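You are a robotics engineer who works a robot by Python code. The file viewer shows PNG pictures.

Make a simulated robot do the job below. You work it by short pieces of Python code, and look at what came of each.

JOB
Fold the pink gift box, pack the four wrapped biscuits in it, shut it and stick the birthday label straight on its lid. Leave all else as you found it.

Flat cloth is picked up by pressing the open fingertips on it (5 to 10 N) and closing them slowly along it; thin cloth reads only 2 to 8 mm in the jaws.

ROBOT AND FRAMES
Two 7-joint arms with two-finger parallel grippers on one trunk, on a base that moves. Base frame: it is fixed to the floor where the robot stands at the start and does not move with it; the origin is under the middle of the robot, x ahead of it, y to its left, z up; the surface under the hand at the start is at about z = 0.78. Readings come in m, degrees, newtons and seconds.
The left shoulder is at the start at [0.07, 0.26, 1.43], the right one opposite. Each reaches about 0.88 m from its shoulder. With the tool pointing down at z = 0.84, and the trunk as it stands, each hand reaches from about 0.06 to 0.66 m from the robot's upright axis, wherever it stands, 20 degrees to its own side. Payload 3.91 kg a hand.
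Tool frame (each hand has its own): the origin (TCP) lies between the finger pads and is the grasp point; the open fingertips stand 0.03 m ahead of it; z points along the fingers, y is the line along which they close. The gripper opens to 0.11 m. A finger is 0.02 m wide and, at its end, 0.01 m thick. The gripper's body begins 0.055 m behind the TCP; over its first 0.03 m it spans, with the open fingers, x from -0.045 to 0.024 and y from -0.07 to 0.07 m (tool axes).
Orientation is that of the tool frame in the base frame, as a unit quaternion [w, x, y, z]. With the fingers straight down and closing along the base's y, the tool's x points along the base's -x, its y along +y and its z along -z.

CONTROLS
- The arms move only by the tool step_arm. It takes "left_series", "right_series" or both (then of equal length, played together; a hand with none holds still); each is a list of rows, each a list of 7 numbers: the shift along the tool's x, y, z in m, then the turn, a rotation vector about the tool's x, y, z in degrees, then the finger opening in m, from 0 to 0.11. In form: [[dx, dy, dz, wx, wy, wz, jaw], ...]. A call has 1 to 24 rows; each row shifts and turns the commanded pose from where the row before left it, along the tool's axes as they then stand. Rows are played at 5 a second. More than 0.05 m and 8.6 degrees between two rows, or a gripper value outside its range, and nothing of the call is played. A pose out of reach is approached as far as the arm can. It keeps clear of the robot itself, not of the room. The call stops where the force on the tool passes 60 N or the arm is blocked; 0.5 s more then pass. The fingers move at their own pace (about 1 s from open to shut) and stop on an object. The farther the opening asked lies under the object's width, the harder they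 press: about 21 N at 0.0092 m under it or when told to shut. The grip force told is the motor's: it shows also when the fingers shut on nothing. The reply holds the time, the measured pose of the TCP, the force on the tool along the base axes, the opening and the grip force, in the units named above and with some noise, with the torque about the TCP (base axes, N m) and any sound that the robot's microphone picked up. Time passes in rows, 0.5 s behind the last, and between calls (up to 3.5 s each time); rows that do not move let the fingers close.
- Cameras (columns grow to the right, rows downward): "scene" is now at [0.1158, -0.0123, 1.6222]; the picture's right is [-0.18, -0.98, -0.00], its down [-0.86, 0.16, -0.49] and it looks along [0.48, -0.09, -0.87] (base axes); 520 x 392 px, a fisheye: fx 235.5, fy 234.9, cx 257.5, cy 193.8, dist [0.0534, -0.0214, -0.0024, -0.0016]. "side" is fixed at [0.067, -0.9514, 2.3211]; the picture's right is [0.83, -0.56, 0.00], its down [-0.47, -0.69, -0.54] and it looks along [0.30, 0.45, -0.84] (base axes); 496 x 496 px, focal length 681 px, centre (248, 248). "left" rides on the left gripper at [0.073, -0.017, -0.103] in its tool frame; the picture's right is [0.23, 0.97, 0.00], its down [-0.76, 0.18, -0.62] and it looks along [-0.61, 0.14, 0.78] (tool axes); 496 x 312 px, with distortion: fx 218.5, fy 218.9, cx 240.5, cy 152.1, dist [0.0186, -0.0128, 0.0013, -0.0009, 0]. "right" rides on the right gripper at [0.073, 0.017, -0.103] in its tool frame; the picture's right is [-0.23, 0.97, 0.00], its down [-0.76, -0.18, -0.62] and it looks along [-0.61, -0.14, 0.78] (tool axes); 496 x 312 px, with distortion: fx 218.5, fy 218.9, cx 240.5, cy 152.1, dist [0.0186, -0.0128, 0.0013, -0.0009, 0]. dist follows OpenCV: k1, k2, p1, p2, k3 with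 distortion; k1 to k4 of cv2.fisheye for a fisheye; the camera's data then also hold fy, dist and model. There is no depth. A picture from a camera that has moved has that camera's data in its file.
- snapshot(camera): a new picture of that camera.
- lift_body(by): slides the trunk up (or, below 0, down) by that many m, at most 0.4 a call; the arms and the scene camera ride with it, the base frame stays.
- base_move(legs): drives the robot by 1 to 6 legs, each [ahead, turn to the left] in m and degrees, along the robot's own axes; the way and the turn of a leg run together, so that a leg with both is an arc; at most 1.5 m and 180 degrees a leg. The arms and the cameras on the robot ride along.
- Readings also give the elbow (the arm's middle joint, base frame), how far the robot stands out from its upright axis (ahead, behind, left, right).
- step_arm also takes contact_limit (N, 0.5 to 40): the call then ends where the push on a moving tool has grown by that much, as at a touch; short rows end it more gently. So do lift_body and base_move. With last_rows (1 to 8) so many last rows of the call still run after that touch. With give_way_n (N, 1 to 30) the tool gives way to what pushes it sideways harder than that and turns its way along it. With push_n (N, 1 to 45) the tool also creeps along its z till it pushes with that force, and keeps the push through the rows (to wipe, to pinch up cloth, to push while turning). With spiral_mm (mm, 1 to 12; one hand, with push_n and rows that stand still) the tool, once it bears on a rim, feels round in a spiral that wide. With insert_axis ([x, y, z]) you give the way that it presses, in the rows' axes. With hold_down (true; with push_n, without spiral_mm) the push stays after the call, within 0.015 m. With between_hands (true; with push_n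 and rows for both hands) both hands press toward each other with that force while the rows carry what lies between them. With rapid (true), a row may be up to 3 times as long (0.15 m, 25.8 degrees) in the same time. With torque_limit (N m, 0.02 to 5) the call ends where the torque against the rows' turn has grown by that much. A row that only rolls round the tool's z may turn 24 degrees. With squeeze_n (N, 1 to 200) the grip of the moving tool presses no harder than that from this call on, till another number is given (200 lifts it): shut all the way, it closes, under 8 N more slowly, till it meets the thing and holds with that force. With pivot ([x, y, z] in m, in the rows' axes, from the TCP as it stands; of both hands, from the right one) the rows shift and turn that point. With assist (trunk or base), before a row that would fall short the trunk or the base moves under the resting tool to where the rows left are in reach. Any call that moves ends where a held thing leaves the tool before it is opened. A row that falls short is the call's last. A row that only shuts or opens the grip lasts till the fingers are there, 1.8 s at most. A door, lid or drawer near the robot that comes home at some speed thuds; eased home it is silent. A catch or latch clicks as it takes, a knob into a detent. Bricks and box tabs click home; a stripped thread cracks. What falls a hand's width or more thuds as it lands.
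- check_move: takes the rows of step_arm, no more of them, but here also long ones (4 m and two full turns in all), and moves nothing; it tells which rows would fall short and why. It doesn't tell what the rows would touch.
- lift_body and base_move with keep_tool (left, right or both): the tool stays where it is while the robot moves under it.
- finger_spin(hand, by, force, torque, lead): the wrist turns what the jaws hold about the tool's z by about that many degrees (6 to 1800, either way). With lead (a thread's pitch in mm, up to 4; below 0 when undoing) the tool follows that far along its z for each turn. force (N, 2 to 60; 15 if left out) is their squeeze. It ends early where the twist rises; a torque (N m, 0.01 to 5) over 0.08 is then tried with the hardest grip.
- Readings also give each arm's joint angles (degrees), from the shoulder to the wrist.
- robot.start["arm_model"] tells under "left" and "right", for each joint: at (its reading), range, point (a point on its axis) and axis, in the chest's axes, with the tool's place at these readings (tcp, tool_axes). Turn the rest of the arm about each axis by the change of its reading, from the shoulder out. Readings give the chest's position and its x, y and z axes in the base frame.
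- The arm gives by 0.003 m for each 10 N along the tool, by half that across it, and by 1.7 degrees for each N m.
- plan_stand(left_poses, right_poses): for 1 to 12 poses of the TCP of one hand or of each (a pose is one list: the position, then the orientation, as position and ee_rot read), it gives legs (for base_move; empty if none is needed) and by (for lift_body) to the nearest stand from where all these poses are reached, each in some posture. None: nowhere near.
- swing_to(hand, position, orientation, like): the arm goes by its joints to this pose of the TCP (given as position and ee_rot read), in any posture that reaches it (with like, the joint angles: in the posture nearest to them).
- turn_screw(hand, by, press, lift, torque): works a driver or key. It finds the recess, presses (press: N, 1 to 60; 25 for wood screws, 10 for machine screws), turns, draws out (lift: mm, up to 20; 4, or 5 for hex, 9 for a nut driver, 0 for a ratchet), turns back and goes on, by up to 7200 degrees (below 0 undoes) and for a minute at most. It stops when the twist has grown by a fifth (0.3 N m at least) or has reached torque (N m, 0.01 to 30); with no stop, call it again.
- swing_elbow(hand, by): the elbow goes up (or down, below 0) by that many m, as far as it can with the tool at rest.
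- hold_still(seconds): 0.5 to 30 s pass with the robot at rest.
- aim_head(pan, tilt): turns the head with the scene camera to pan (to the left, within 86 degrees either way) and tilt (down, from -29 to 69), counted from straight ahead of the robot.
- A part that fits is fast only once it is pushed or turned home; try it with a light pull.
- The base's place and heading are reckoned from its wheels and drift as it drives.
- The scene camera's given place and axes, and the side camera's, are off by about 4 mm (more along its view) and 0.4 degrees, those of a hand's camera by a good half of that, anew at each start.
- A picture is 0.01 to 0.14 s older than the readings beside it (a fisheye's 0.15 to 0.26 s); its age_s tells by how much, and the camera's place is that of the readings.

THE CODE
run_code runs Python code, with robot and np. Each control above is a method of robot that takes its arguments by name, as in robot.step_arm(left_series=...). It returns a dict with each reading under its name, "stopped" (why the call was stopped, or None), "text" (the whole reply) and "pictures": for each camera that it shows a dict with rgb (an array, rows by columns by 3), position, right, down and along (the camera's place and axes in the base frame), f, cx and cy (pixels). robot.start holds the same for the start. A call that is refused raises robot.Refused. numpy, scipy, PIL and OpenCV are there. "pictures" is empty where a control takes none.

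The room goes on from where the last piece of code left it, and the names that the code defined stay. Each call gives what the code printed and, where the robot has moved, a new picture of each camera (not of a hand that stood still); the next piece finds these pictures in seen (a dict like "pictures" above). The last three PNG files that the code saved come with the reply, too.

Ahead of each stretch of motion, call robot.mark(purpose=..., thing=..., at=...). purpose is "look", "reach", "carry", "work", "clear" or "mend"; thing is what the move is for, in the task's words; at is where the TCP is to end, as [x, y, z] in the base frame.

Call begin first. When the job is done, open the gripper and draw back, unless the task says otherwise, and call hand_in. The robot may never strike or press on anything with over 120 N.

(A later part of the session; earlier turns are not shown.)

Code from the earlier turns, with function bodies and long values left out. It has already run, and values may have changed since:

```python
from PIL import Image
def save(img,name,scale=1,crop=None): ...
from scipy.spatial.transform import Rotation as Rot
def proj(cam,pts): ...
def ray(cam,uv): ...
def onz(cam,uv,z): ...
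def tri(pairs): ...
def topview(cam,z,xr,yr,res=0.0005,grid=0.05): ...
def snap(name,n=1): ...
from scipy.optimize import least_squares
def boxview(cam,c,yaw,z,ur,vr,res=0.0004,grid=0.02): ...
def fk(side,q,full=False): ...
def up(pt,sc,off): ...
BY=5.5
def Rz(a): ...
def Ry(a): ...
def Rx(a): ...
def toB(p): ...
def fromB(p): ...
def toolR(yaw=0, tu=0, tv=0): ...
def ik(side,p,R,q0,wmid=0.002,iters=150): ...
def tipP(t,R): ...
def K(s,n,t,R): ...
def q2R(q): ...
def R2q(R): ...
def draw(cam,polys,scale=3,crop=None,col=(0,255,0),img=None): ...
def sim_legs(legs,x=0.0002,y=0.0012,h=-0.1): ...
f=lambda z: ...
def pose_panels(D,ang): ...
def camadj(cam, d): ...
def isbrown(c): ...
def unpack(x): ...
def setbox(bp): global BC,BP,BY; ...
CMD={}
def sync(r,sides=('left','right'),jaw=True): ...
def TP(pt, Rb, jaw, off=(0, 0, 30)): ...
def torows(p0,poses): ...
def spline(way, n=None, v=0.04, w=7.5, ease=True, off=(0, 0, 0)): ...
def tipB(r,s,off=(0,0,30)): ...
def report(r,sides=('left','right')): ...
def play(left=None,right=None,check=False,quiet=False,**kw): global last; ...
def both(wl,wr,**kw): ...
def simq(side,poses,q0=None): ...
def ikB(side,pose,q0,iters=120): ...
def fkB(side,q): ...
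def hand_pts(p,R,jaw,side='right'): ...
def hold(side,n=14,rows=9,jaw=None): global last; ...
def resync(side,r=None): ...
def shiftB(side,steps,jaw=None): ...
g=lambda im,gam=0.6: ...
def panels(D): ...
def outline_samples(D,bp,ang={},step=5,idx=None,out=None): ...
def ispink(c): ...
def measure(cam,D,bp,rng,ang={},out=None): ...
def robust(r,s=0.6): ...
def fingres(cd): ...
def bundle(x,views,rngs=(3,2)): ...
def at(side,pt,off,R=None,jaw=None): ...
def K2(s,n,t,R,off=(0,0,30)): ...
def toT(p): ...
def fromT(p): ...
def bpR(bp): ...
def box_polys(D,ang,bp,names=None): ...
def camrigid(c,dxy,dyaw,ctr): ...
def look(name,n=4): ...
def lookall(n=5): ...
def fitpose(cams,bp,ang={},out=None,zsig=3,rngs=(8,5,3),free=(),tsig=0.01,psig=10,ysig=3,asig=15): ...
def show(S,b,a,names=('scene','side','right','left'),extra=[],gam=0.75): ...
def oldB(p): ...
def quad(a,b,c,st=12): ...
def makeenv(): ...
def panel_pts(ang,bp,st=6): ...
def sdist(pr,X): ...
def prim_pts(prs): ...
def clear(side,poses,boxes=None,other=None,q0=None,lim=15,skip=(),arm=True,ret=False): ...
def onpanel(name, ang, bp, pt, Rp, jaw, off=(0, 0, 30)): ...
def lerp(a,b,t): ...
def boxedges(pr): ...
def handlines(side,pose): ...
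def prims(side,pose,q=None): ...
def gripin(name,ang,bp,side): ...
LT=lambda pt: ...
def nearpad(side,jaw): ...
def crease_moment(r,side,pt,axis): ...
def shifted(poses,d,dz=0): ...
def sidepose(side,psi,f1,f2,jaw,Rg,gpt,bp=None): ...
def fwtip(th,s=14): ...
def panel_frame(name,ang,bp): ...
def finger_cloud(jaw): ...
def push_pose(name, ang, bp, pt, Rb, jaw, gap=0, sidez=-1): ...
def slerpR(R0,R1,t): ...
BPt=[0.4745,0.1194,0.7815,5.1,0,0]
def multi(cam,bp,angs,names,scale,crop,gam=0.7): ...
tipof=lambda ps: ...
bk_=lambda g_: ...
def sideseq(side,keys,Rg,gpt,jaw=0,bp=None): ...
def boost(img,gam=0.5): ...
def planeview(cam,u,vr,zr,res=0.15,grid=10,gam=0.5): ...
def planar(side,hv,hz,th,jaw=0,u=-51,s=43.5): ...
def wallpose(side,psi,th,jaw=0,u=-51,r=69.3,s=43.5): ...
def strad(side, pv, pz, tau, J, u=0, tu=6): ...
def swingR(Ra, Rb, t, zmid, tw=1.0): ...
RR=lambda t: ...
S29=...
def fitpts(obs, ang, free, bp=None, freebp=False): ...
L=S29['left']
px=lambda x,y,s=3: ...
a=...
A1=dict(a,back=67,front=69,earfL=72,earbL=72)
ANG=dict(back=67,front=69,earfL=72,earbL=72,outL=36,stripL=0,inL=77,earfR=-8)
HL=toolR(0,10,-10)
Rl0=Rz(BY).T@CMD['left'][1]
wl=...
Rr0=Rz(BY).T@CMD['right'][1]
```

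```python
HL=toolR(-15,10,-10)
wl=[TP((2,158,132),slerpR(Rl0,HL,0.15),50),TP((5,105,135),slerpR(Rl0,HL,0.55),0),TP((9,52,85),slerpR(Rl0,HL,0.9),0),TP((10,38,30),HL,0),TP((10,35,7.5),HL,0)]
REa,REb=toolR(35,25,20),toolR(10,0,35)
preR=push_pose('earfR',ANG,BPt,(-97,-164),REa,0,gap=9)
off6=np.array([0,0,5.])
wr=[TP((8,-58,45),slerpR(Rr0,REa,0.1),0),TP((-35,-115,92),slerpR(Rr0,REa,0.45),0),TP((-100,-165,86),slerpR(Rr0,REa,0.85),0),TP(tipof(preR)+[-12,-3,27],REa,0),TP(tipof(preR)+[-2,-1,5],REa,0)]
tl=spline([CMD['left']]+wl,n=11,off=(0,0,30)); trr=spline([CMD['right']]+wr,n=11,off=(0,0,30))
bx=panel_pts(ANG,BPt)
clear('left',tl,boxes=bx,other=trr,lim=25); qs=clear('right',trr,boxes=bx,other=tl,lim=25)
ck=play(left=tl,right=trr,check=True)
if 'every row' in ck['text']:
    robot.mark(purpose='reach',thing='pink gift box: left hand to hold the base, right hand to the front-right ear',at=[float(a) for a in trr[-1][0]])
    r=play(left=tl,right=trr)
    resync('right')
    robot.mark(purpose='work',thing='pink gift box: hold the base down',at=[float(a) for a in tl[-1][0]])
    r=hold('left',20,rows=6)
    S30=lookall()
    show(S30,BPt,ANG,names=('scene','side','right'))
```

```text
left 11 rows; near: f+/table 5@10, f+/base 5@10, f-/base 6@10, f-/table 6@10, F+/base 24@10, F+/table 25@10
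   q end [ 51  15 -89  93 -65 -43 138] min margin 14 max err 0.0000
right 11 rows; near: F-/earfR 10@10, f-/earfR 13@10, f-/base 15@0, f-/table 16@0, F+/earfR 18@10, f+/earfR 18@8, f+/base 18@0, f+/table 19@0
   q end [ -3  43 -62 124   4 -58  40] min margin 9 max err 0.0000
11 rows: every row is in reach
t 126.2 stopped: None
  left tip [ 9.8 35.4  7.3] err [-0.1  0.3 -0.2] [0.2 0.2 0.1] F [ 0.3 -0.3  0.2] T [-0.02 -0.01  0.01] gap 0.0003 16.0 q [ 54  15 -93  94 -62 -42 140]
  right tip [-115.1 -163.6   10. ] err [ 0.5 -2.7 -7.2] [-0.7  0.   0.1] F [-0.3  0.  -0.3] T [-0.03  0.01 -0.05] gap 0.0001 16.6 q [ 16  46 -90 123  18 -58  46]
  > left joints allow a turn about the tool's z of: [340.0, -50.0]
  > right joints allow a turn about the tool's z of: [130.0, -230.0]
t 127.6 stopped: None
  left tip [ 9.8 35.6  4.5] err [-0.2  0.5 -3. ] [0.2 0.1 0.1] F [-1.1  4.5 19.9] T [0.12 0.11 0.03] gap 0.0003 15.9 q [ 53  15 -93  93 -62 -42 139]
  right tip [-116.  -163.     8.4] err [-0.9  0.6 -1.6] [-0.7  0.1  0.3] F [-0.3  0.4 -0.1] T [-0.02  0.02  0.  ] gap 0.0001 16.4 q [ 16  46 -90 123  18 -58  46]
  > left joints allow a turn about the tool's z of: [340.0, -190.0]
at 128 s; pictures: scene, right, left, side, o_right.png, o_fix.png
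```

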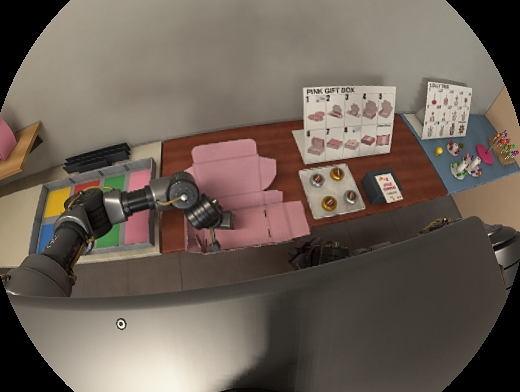

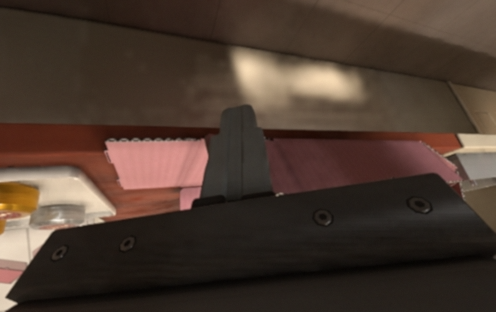

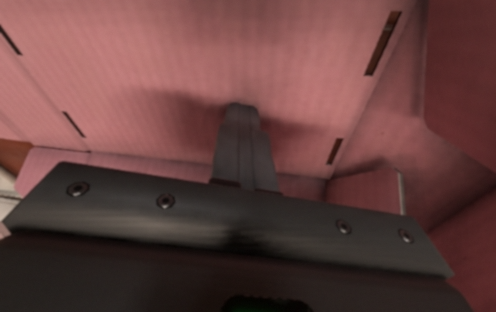

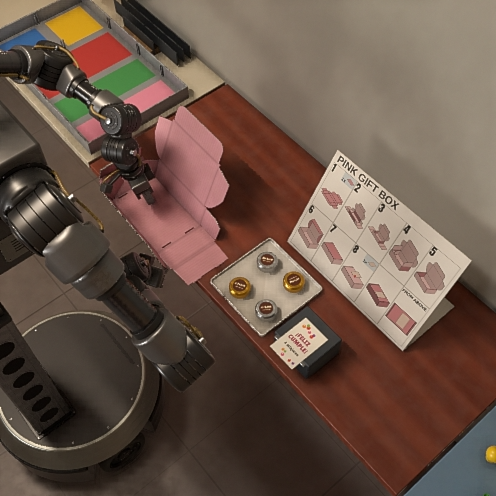

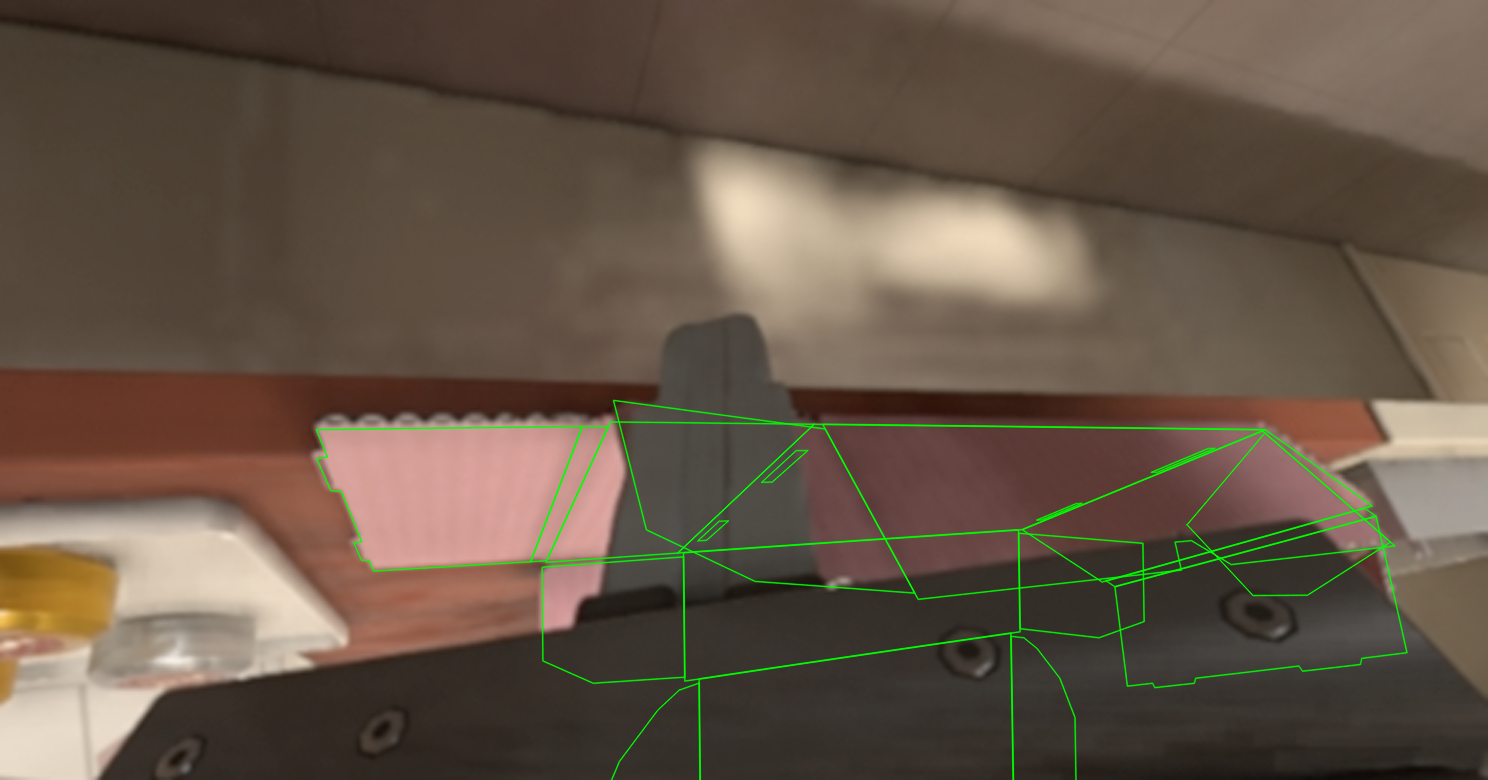

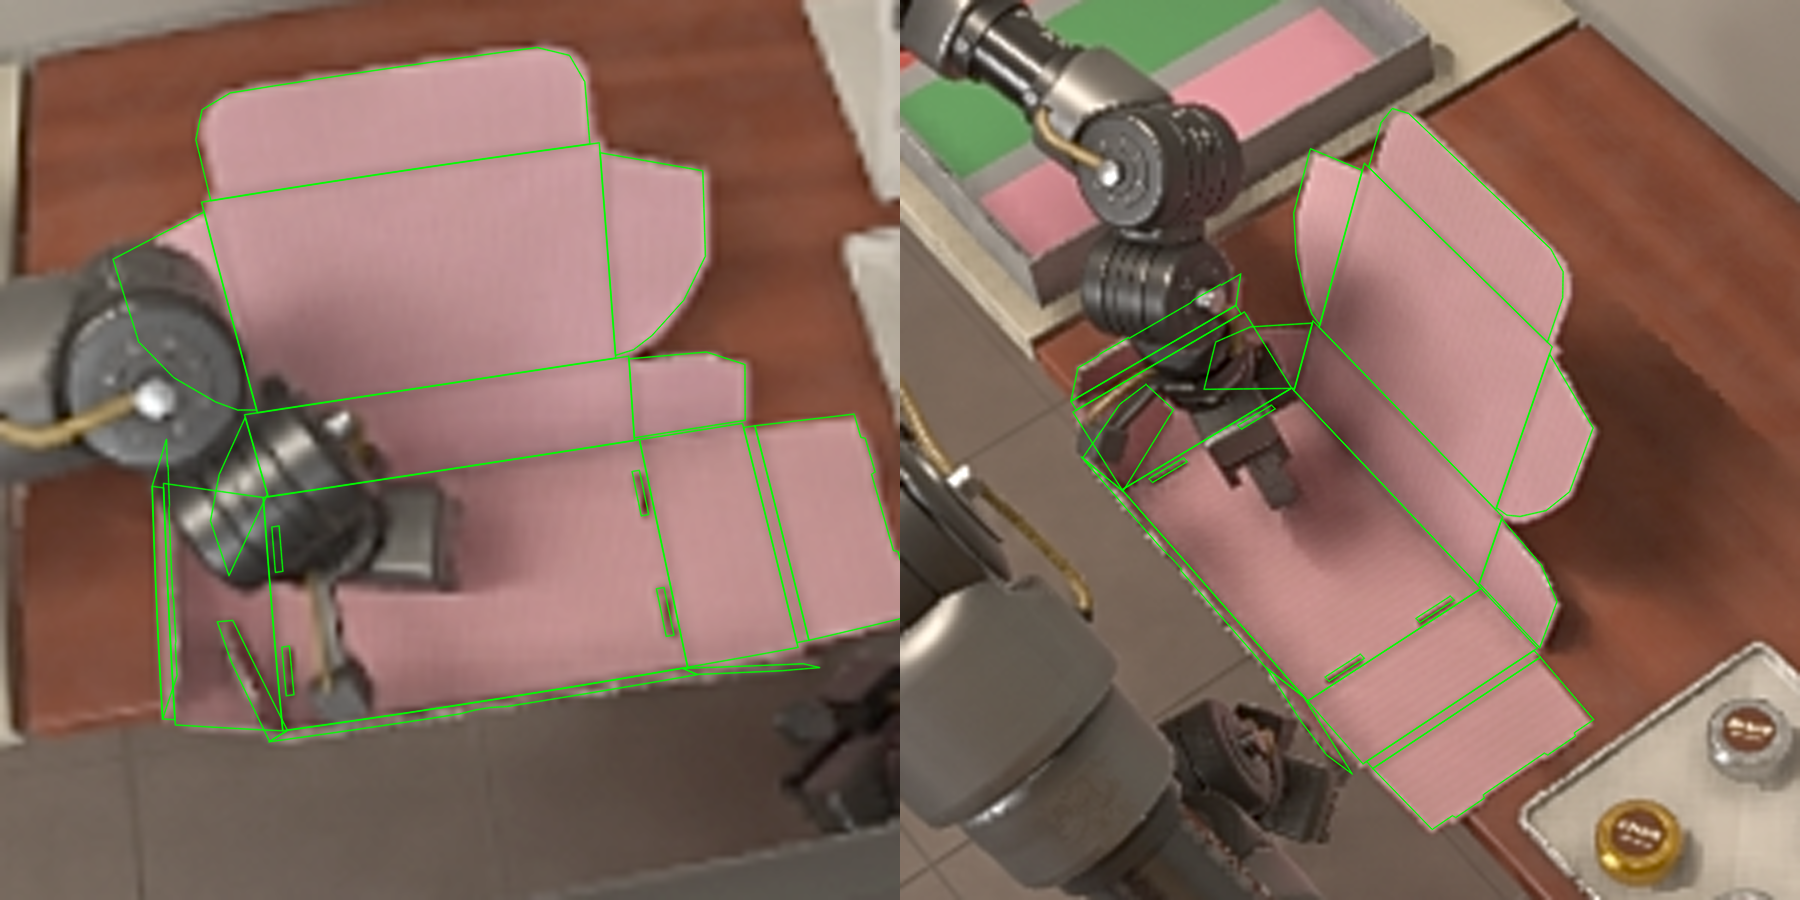

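```python
fr_=lambda g_: float(np.interp(g_,[-8,10,60,90,141],[69,76,76,75,72]))
gam=[-8,8,25,43,61,79,97,114,128,139,144]
earsR=[push_pose('earfR',dict(ANG,front=fr_(g_),earfR=g_),BPt,(-97,-162),slerpR(REa,REb,np.clip((g_+8)/105,0,1)),0) for g_ in gam]
RaR=toolR(5,0,40)
gb=[0,14,30,47,64,81,98,114,128,139,144]
bk_=lambda g_: float(np.interp(g_,[0,20,60,90,141],[67,73,73,73,72]))
ebR=[push_pose('earbR',dict(ANG,back=bk_(g_),earbR=g_),BPt,(97,-162),RaR,0) for g_ in gb]
preb=push_pose('earbR',dict(ANG),BPt,(99,-166),RaR,0,gap=9)
print(tipof(preb),[tipof(e).round(0) for e in earsR+ebR])
way=[earsR[-1],TP((-16,-112,44),toolR(9,0,35),0),TP((20,-166,52),toolR(8,0,35),0),TP((72,-199,56),toolR(7,0,35),0),TP((111,-194,42),toolR(5,0,36),0),preb]
trb=spline(way,n=9,off=(0,0,30),ease=(1,1))
qs=clear('right',earsR,boxes=lambda i:panel_pts(dict(ANG,front=fr_(gam[i]),earfR=gam[i]),BPt),lim=22)
dense=spline(way,n=40,off=(0,0,30),ease=False)
qs=clear('right',dense,boxes=panel_pts(dict(ANG,earfR=72),BPt),lim=22,q0=qs[-1][0])
qs=clear('right',ebR,boxes=lambda i:panel_pts(dict(ANG,back=bk_(gb[i]),earbR=gb[i],earfR=72),BPt),lim=22,q0=qs[-1][0])
rows=np.array(torows(CMD['right'],earsR+trb+ebR)); print(np.linalg.norm(rows[:,:3],axis=1).round(3),np.linalg.norm(rows[:,3:6],axis=1).round(1))
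play(right=earsR+trb+ebR,check=True)
```

```text
[ 112.72265998 -166.           13.59368947] [array([-105., -159.,   16.]), array([ -85., -163.,   24.]), array([ -67., -162.,   29.]), array([ -53., -157.,   32.]), array([ -41., -148.,   35.]), array([ -31., -132.,   38.]), array([ -28., -113.,   40.]), array([-29., -99.,  40.]), array([-33., -88.,  40.]), array([-38., -79.,  39.]), array([-41., -76.,  38.]), array([ 105., -162.,   15.]), array([  87., -165.,   23.]), array([  69., -164.,   29.]), array([  52., -156.,   34.]), array([  40., -144.,   38.]), array([  32., -128.,   40.]), array([  29., -113.,   41.]), array([ 30., -99.,  41.]), array([ 34., -87.,  40.]), array([ 39., -78.,  39.]), array([ 42., -75.,  38.])]
right 11 rows; near: f-/earfR 0@1, F-/earfR 1@0, f+/earfR 1@9, F+/earfR 3@3, f-/outR 22@2, f-/stripR 22@2
   q end [ 36  35 -71 105 -52 -23 122] min margin 21 max err 0.0000
right 40 rows; near: F-/earfR -6@4, f-/earfR -1@5, F+/earfR 2@7, f+/earfR 3@6, f-/table 7@39, F+/earbR 8@39, f+/earbR 11@35, f+/table 13@39, F-/earbR 15@39, f-/earbR 16@39, F-/table 19@39, body/dustR 21@39
   q end [ 48  33 -73  66 -52  10 106] min margin 28 max err 0.0000
right 11 rows; near: F+/earbR -0@0, f+/earbR 0@5, f-/earbR 4@10, F-/earbR 6@0, f-/table 9@0, f+/table 14@0, body/dustR 16@10, f-/outR 17@1, f-/stripR 18@1, f-/inR 20@1, F-/table 21@0
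   q end [ 40  31 -67  88 -53  -9 118] min margin 31 max err 0.0000
[0.012 0.025 0.02  0.016 0.017 0.018 0.019 0.014 0.012 0.01  0.005 0.016
 0.029 0.036 0.034 0.037 0.035 0.031 0.024 0.013 0.009 0.02  0.02  0.019
 0.018 0.018 0.015 0.014 0.013 0.01  0.005] [0.  6.1 6.5 6.9 6.9 6.9 6.9 0.  0.  0.  0.  0.4 0.6 0.5 0.5 0.5 1.  1.8
 2.4 1.4 0.  0.  0.  0.  0.  0.  0.  0.  0.  0.  0. ]
31 rows: every row is in reach
at 128 s; pictures: scene, side
```

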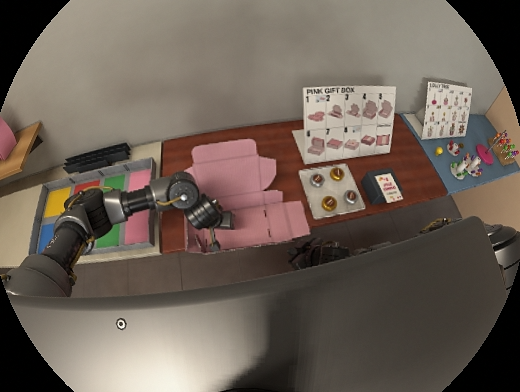

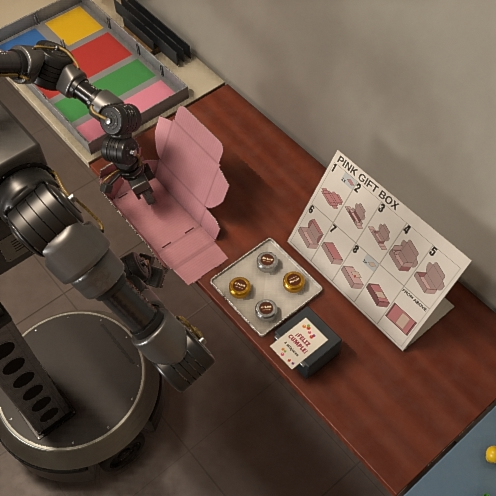

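```python
preb=push_pose('earbR',dict(ANG),BPt,(102,-166),RaR,0,gap=9)
way[-1]=preb
trb=spline(way,n=9,off=(0,0,30),ease=(1,1))
robot.mark(purpose='work',thing='pink gift box: fold the front-right ear in',at=[float(a) for a in earsR[-1][0]])
r=play(right=earsR)
Sa=look('right',3)
if not r['stopped'] and np.linalg.norm(r['right_wrist_force'])<4:
    robot.mark(purpose='work',thing='pink gift box: fold the back-right ear in',at=[float(a) for a in ebR[-1][0]])
    r=play(right=trb+ebR)
S31=lookall()
show(S31,BPt,dict(ANG,front=72,back=72,earfR=72,earbR=142),names=('scene','side','right'))
Image.fromarray(g(Sa['rgb'],0.75)).resize((992,624),Image.BICUBIC).save('raw.png')
```

```text
t 130.9 stopped: None
  left tip [ 9.9 35.5  4.5] err [ 0.1 -0.1  0. ] [0. 0. 0.] F [-1.9  3.7 20. ] T [ 0.14  0.16 -0.03] gap 0.0003 16.3 q [ 53  15 -93  93 -62 -42 139]
  right tip [-41.9 -74.8  36. ] err [-1.2  1.  -1.9] [-0.5  0.   0.2] F [ 0.6 -0.7  0.5] T [ 0.03 -0.02  0.01] gap 0.0001 16.7 q [ 44  36 -84 106 -44 -21 126]
  > right joints allow a turn about the tool's z of: [50.0, -320.0]
t 135.4 stopped: None
  left tip [ 9.9 35.5  4.5] err [ 0.1 -0.1  0. ] [0. 0. 0.] F [-2.4  3.4 19.4] T [ 0.15  0.11 -0.02] gap 0.0003 16.1 q [ 53  15 -93  93 -62 -42 139]
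  right tip [ 40.1 -73.5  36.3] err [-1.6  1.5 -1.2] [-0.6  0.1  0. ] F [-0.9 -0.1  1. ] T [0.04 0.02 0.01] gap 0.0001 16.3 q [ 46  33 -79  90 -45  -6 123]
  > right joints allow a turn about the tool's z of: [60.0, -320.0]
at 135 s; pictures: scene, right, side, o_right.png, o_fix.png, raw.png
```

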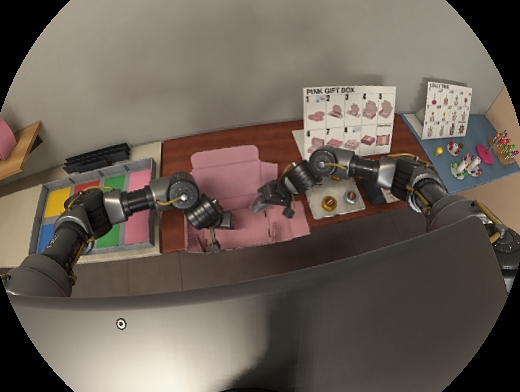

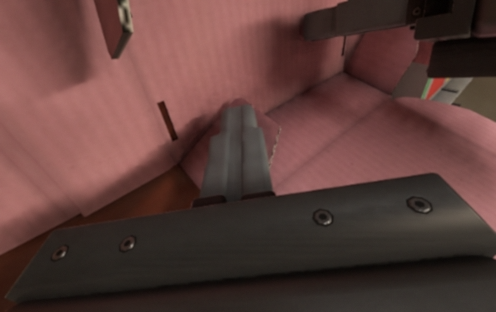

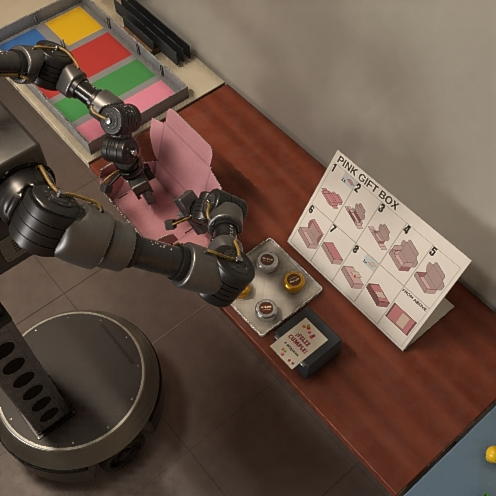

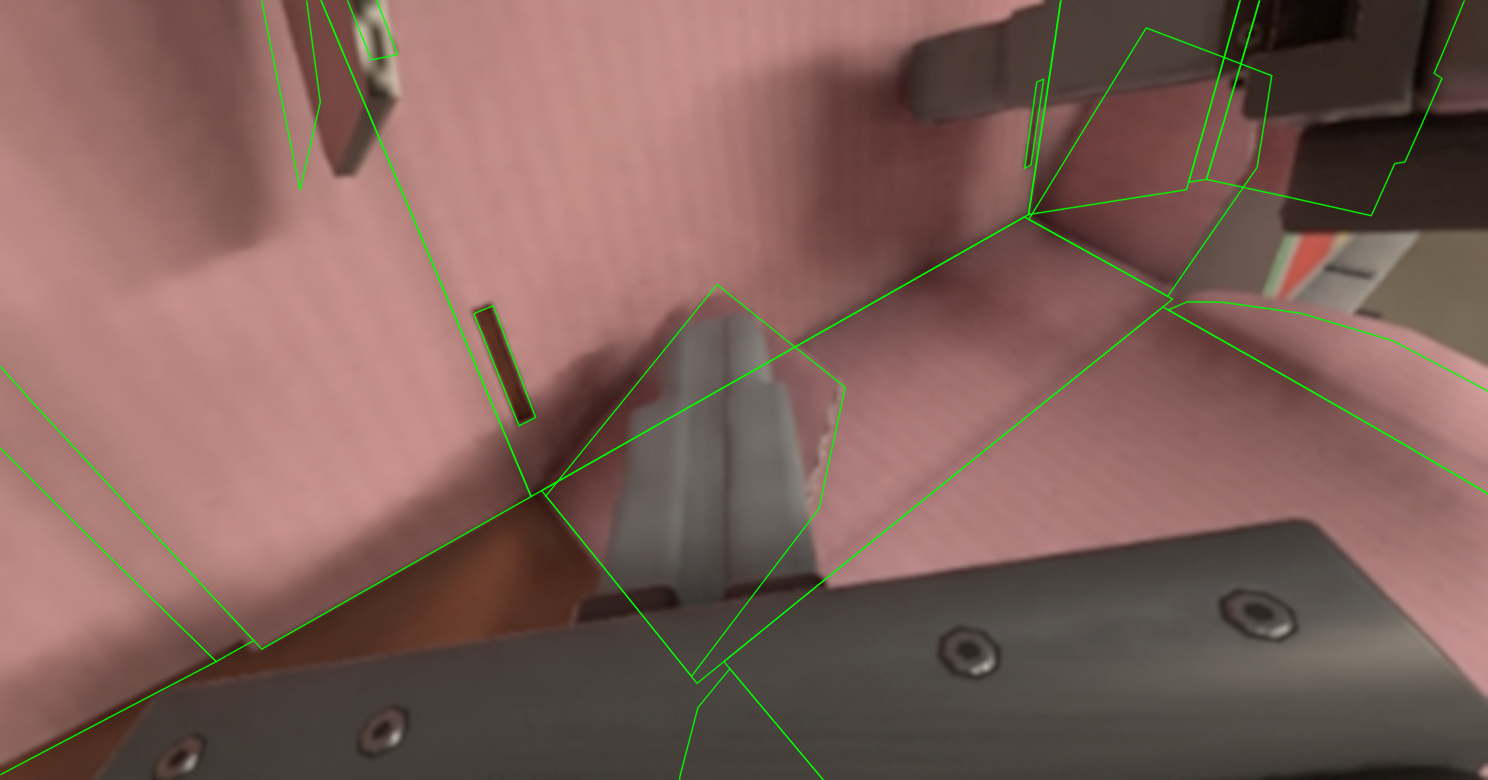

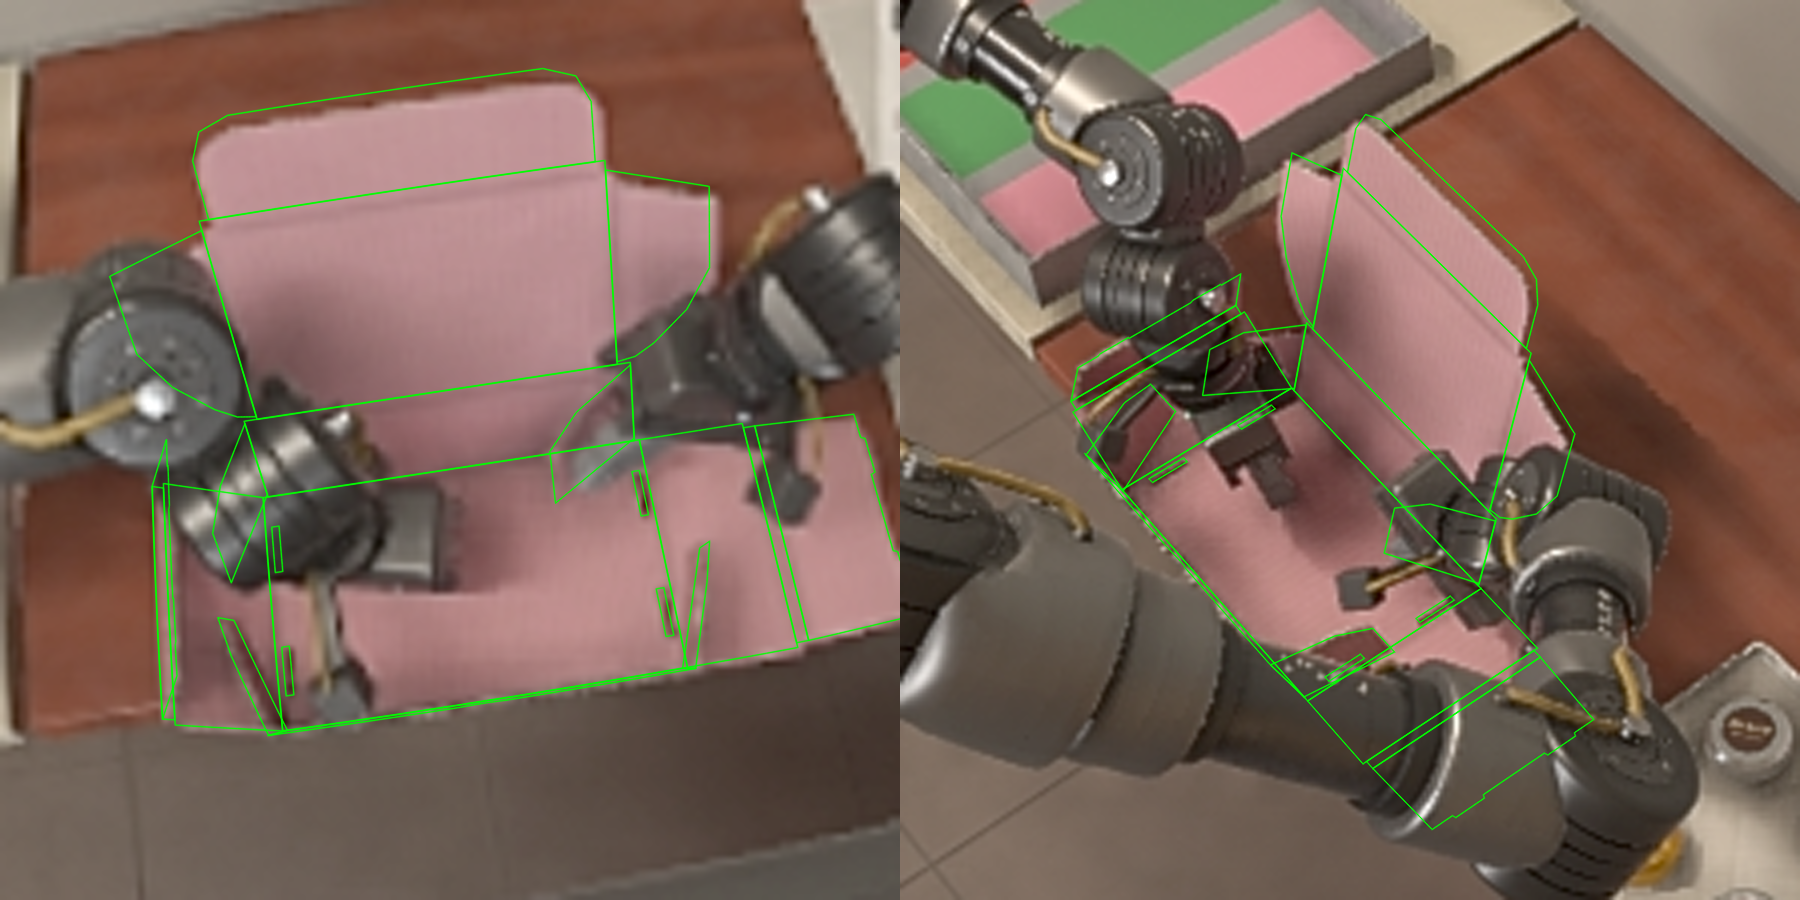

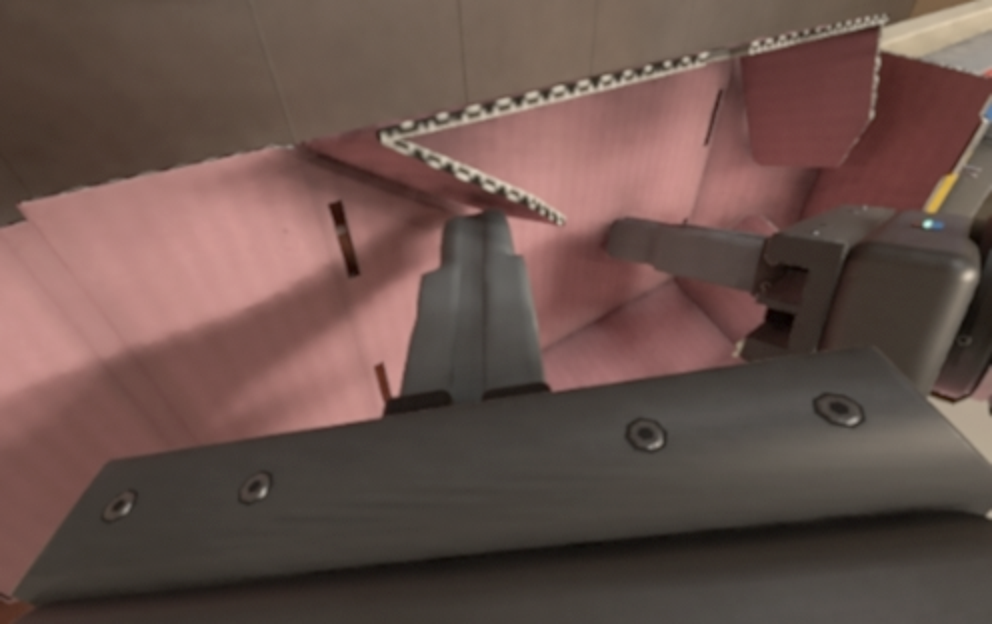

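```python
def fixcmd(side,d,rv=(0,0,0)):
    p,R,j=CMD[side]; CMD[side]=(p+Rz(BY)@np.array(d,float)/1000,Rot.from_rotvec(Rz(BY)@np.radians(rv)).as_matrix()@R,j)
fixcmd('right',(-1,1,-1.4),(-0.55,0.05,0.1))
ANG.update(front=72,back=70,earfR=78,earbR=76)
RP_=toolR(90,3,8); Rr0=Rz(BY).T@CMD['right'][1]
way=[CMD['right'],TP((26,-100,58),slerpR(Rr0,RP_,0.1),0),TP((10,-126,95),slerpR(Rr0,RP_,0.35),10),TP((2,-126,104),slerpR(Rr0,RP_,0.75),50),TP((0,-122,92),RP_,62)]
tr=spline(way,off=(0,0,30),w=8)
clear('right',tr,boxes=panel_pts(ANG,BPt),lim=22)
ck=play(right=tr,check=True)
if 'every row' in ck['text']:
    robot.mark(purpose='reach',thing='pink gift box: the two right ears',at=[float(a) for a in tr[-1][0]])
    r=play(right=tr)
    S32=lookall()
    show(S32,BPt,ANG,names=('scene','side','right'))
```

```text
right 13 rows; near: F-/earbR -1@0, f-/earbR 7@1, F+/earbR 15@0, f+/earbR 17@1, f+/earfR 21@12
   q end [  74   23 -106  111  -65  -24   85] min margin 19 max err 0.0000
13 rows: every row is in reach
t 138.5 stopped: None
  left tip [10.  35.4  4.5] err [ 0.2 -0.2  0. ] [0. 0. 0.] F [-1.2  3.1 20.1] T [0.1  0.11 0.  ] gap 0.0003 16.3 q [ 53  15 -93  93 -62 -42 140]
  right tip [  -1.  -120.7   90.8] err [-1.1  1.3 -1.2] [-0.1 -0.2 -0.1] F [-0.1  0.   0.4] T [ 0.    0.03 -0.04] gap 0.0613 0.1 q [ 69  25 -98 111 -72 -27  83]
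  > right joints allow a turn about the tool's z of: [90.0, -260.0]
at 138 s; pictures: scene, right, side, o_right.png, o_fix.png
```

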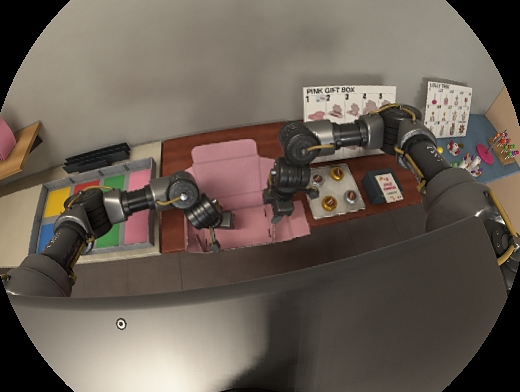

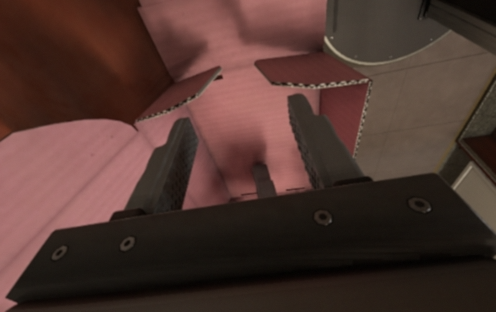

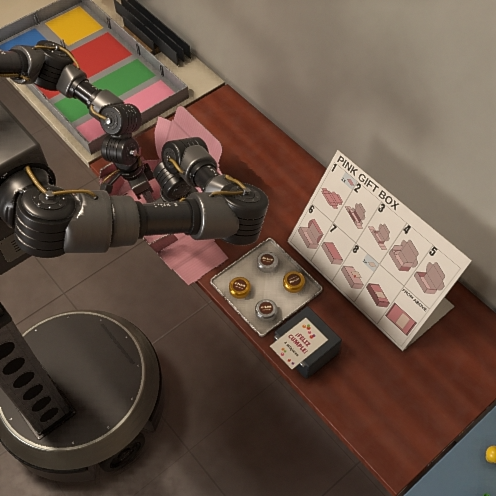

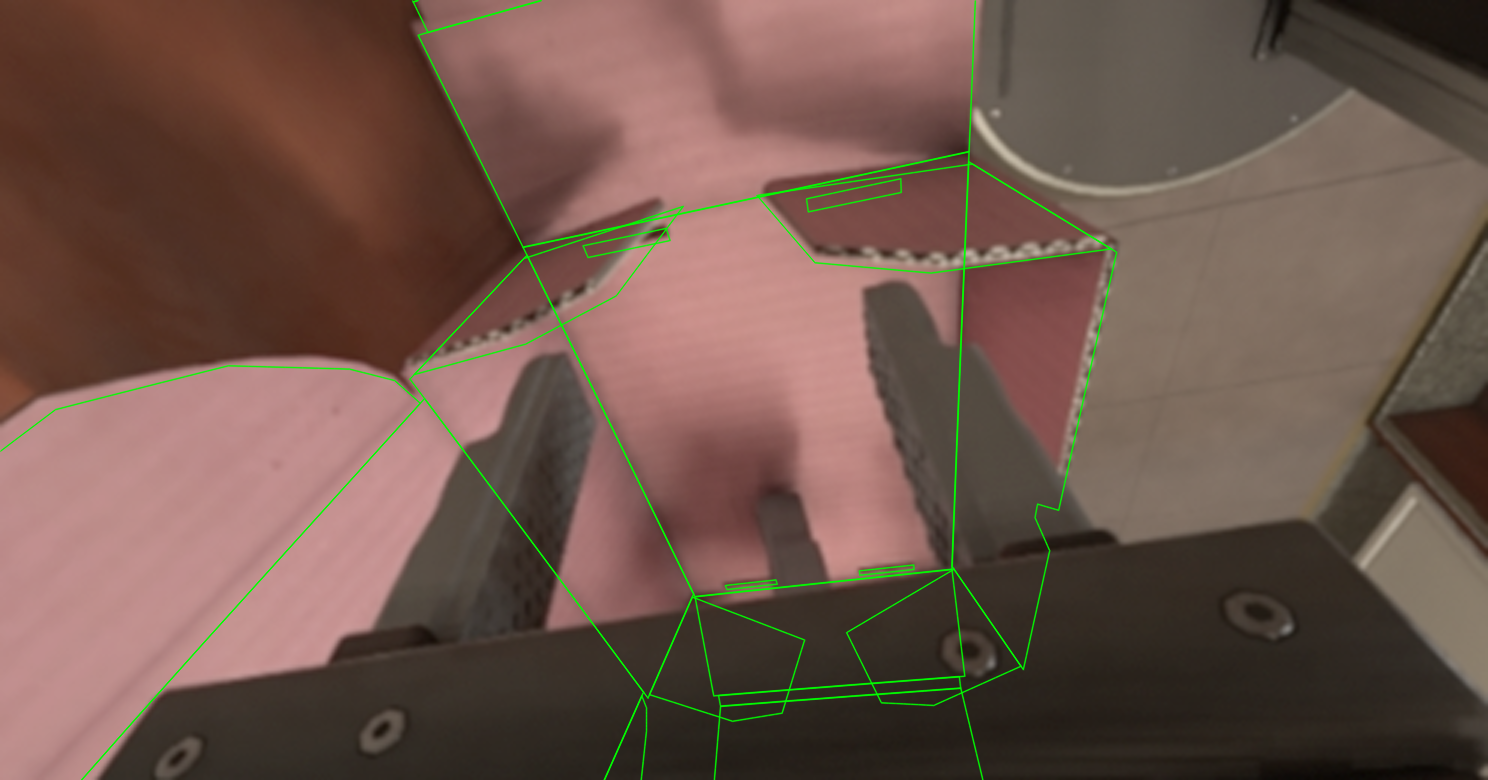

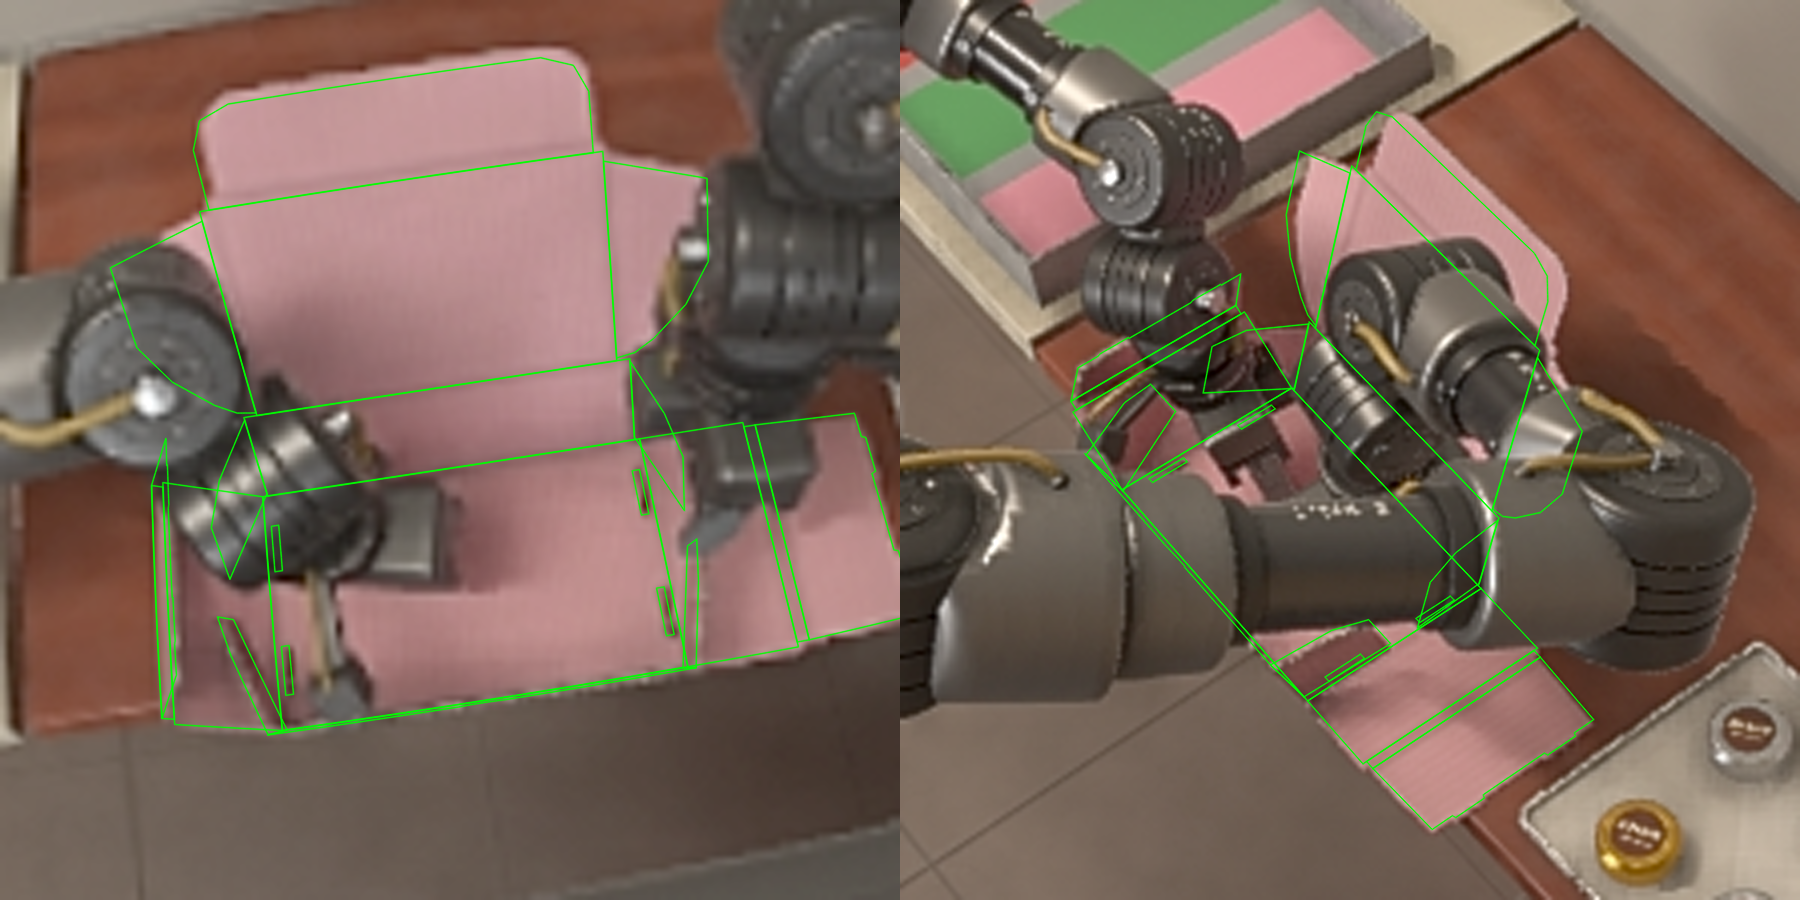

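```python
fixcmd('right',(-0.8,1,-1.1))
ks=[(2.5,-123,81,62,3,7),(3,-124,72,62,3,5.5),(2.5,-124,67.5,57,3,4),(1.2,-124,64,46,3.5,3),(0.5,-124,60.5,36,4,3),(0,-124,57,27,4.5,3),(0,-124,54,20,5,3),(0,-124,53,17,5,3)]
pe=[TP((u,v,z),toolR(90,tu,tv),J) for u,v,z,J,tu,tv in ks]
AU=dict(ANG,front=91,back=89,earfR=77,earbR=75)
clear('right',pe[-1:],boxes=panel_pts(AU,BPt),lim=30)
clear('left',[CMD['left']],boxes=panel_pts(AU,BPt),lim=30)
robot.mark(purpose='work',thing='pink gift box: press the right ears down to hold the long walls upright',at=[float(a) for a in pe[-1][0]])
r=play(right=pe)
S33=lookall()
show(S33,BPt,dict(AU,front=89,back=88),names=('scene','side','right'))
```

```text
right 1 rows; near: f+/earfR 0@0, f-/earbR 2@0, F+/earfR 15@0, f-/earfR 17@0, f+/earbR 17@0, F-/earbR 18@0, body/lid 27@0, body/dustR 27@0
   q end [  68   20 -105  106  -69  -30   84] min margin 15 max err 0.0000
left 1 rows; near: f+/base 2@0, f+/table 2@0, f-/base 3@0, f-/table 4@0, w5/tuck 14@0, F+/base 21@0, F+/table 22@0, F-/base 23@0, F-/table 24@0, body/lid 25@0, body/dustL 27@0, fore/tuck 27@0, body/earfL 27@0
   q end [ 51  15 -89  93 -64 -43 138] min margin 20 max err 0.0000
t 140.1 stopped: None
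  left tip [ 9.9 35.3  4.5] err [ 0.1 -0.2  0. ] [-0.1 -0.1 -0.1] F [-0.7  3.5 20.5] T [ 0.1   0.06 -0.03] gap 0.0003 16.0 q [ 53  15 -93  93 -62 -42 139]
  right tip [   2.  -124.1   58.7] err [1.9 0.  5.7] [-0.3 -0.3  0.1] F [ 2.5 -2.6 13.3] T [-0.1  -0.07  0.  ] gap 0.017 0.1 q [  68   20 -104  106  -71  -31   84]
  > right joints allow a turn about the tool's z of: [90.0, -270.0]
at 140 s; pictures: scene, right, side, o_right.png, o_fix.png
```

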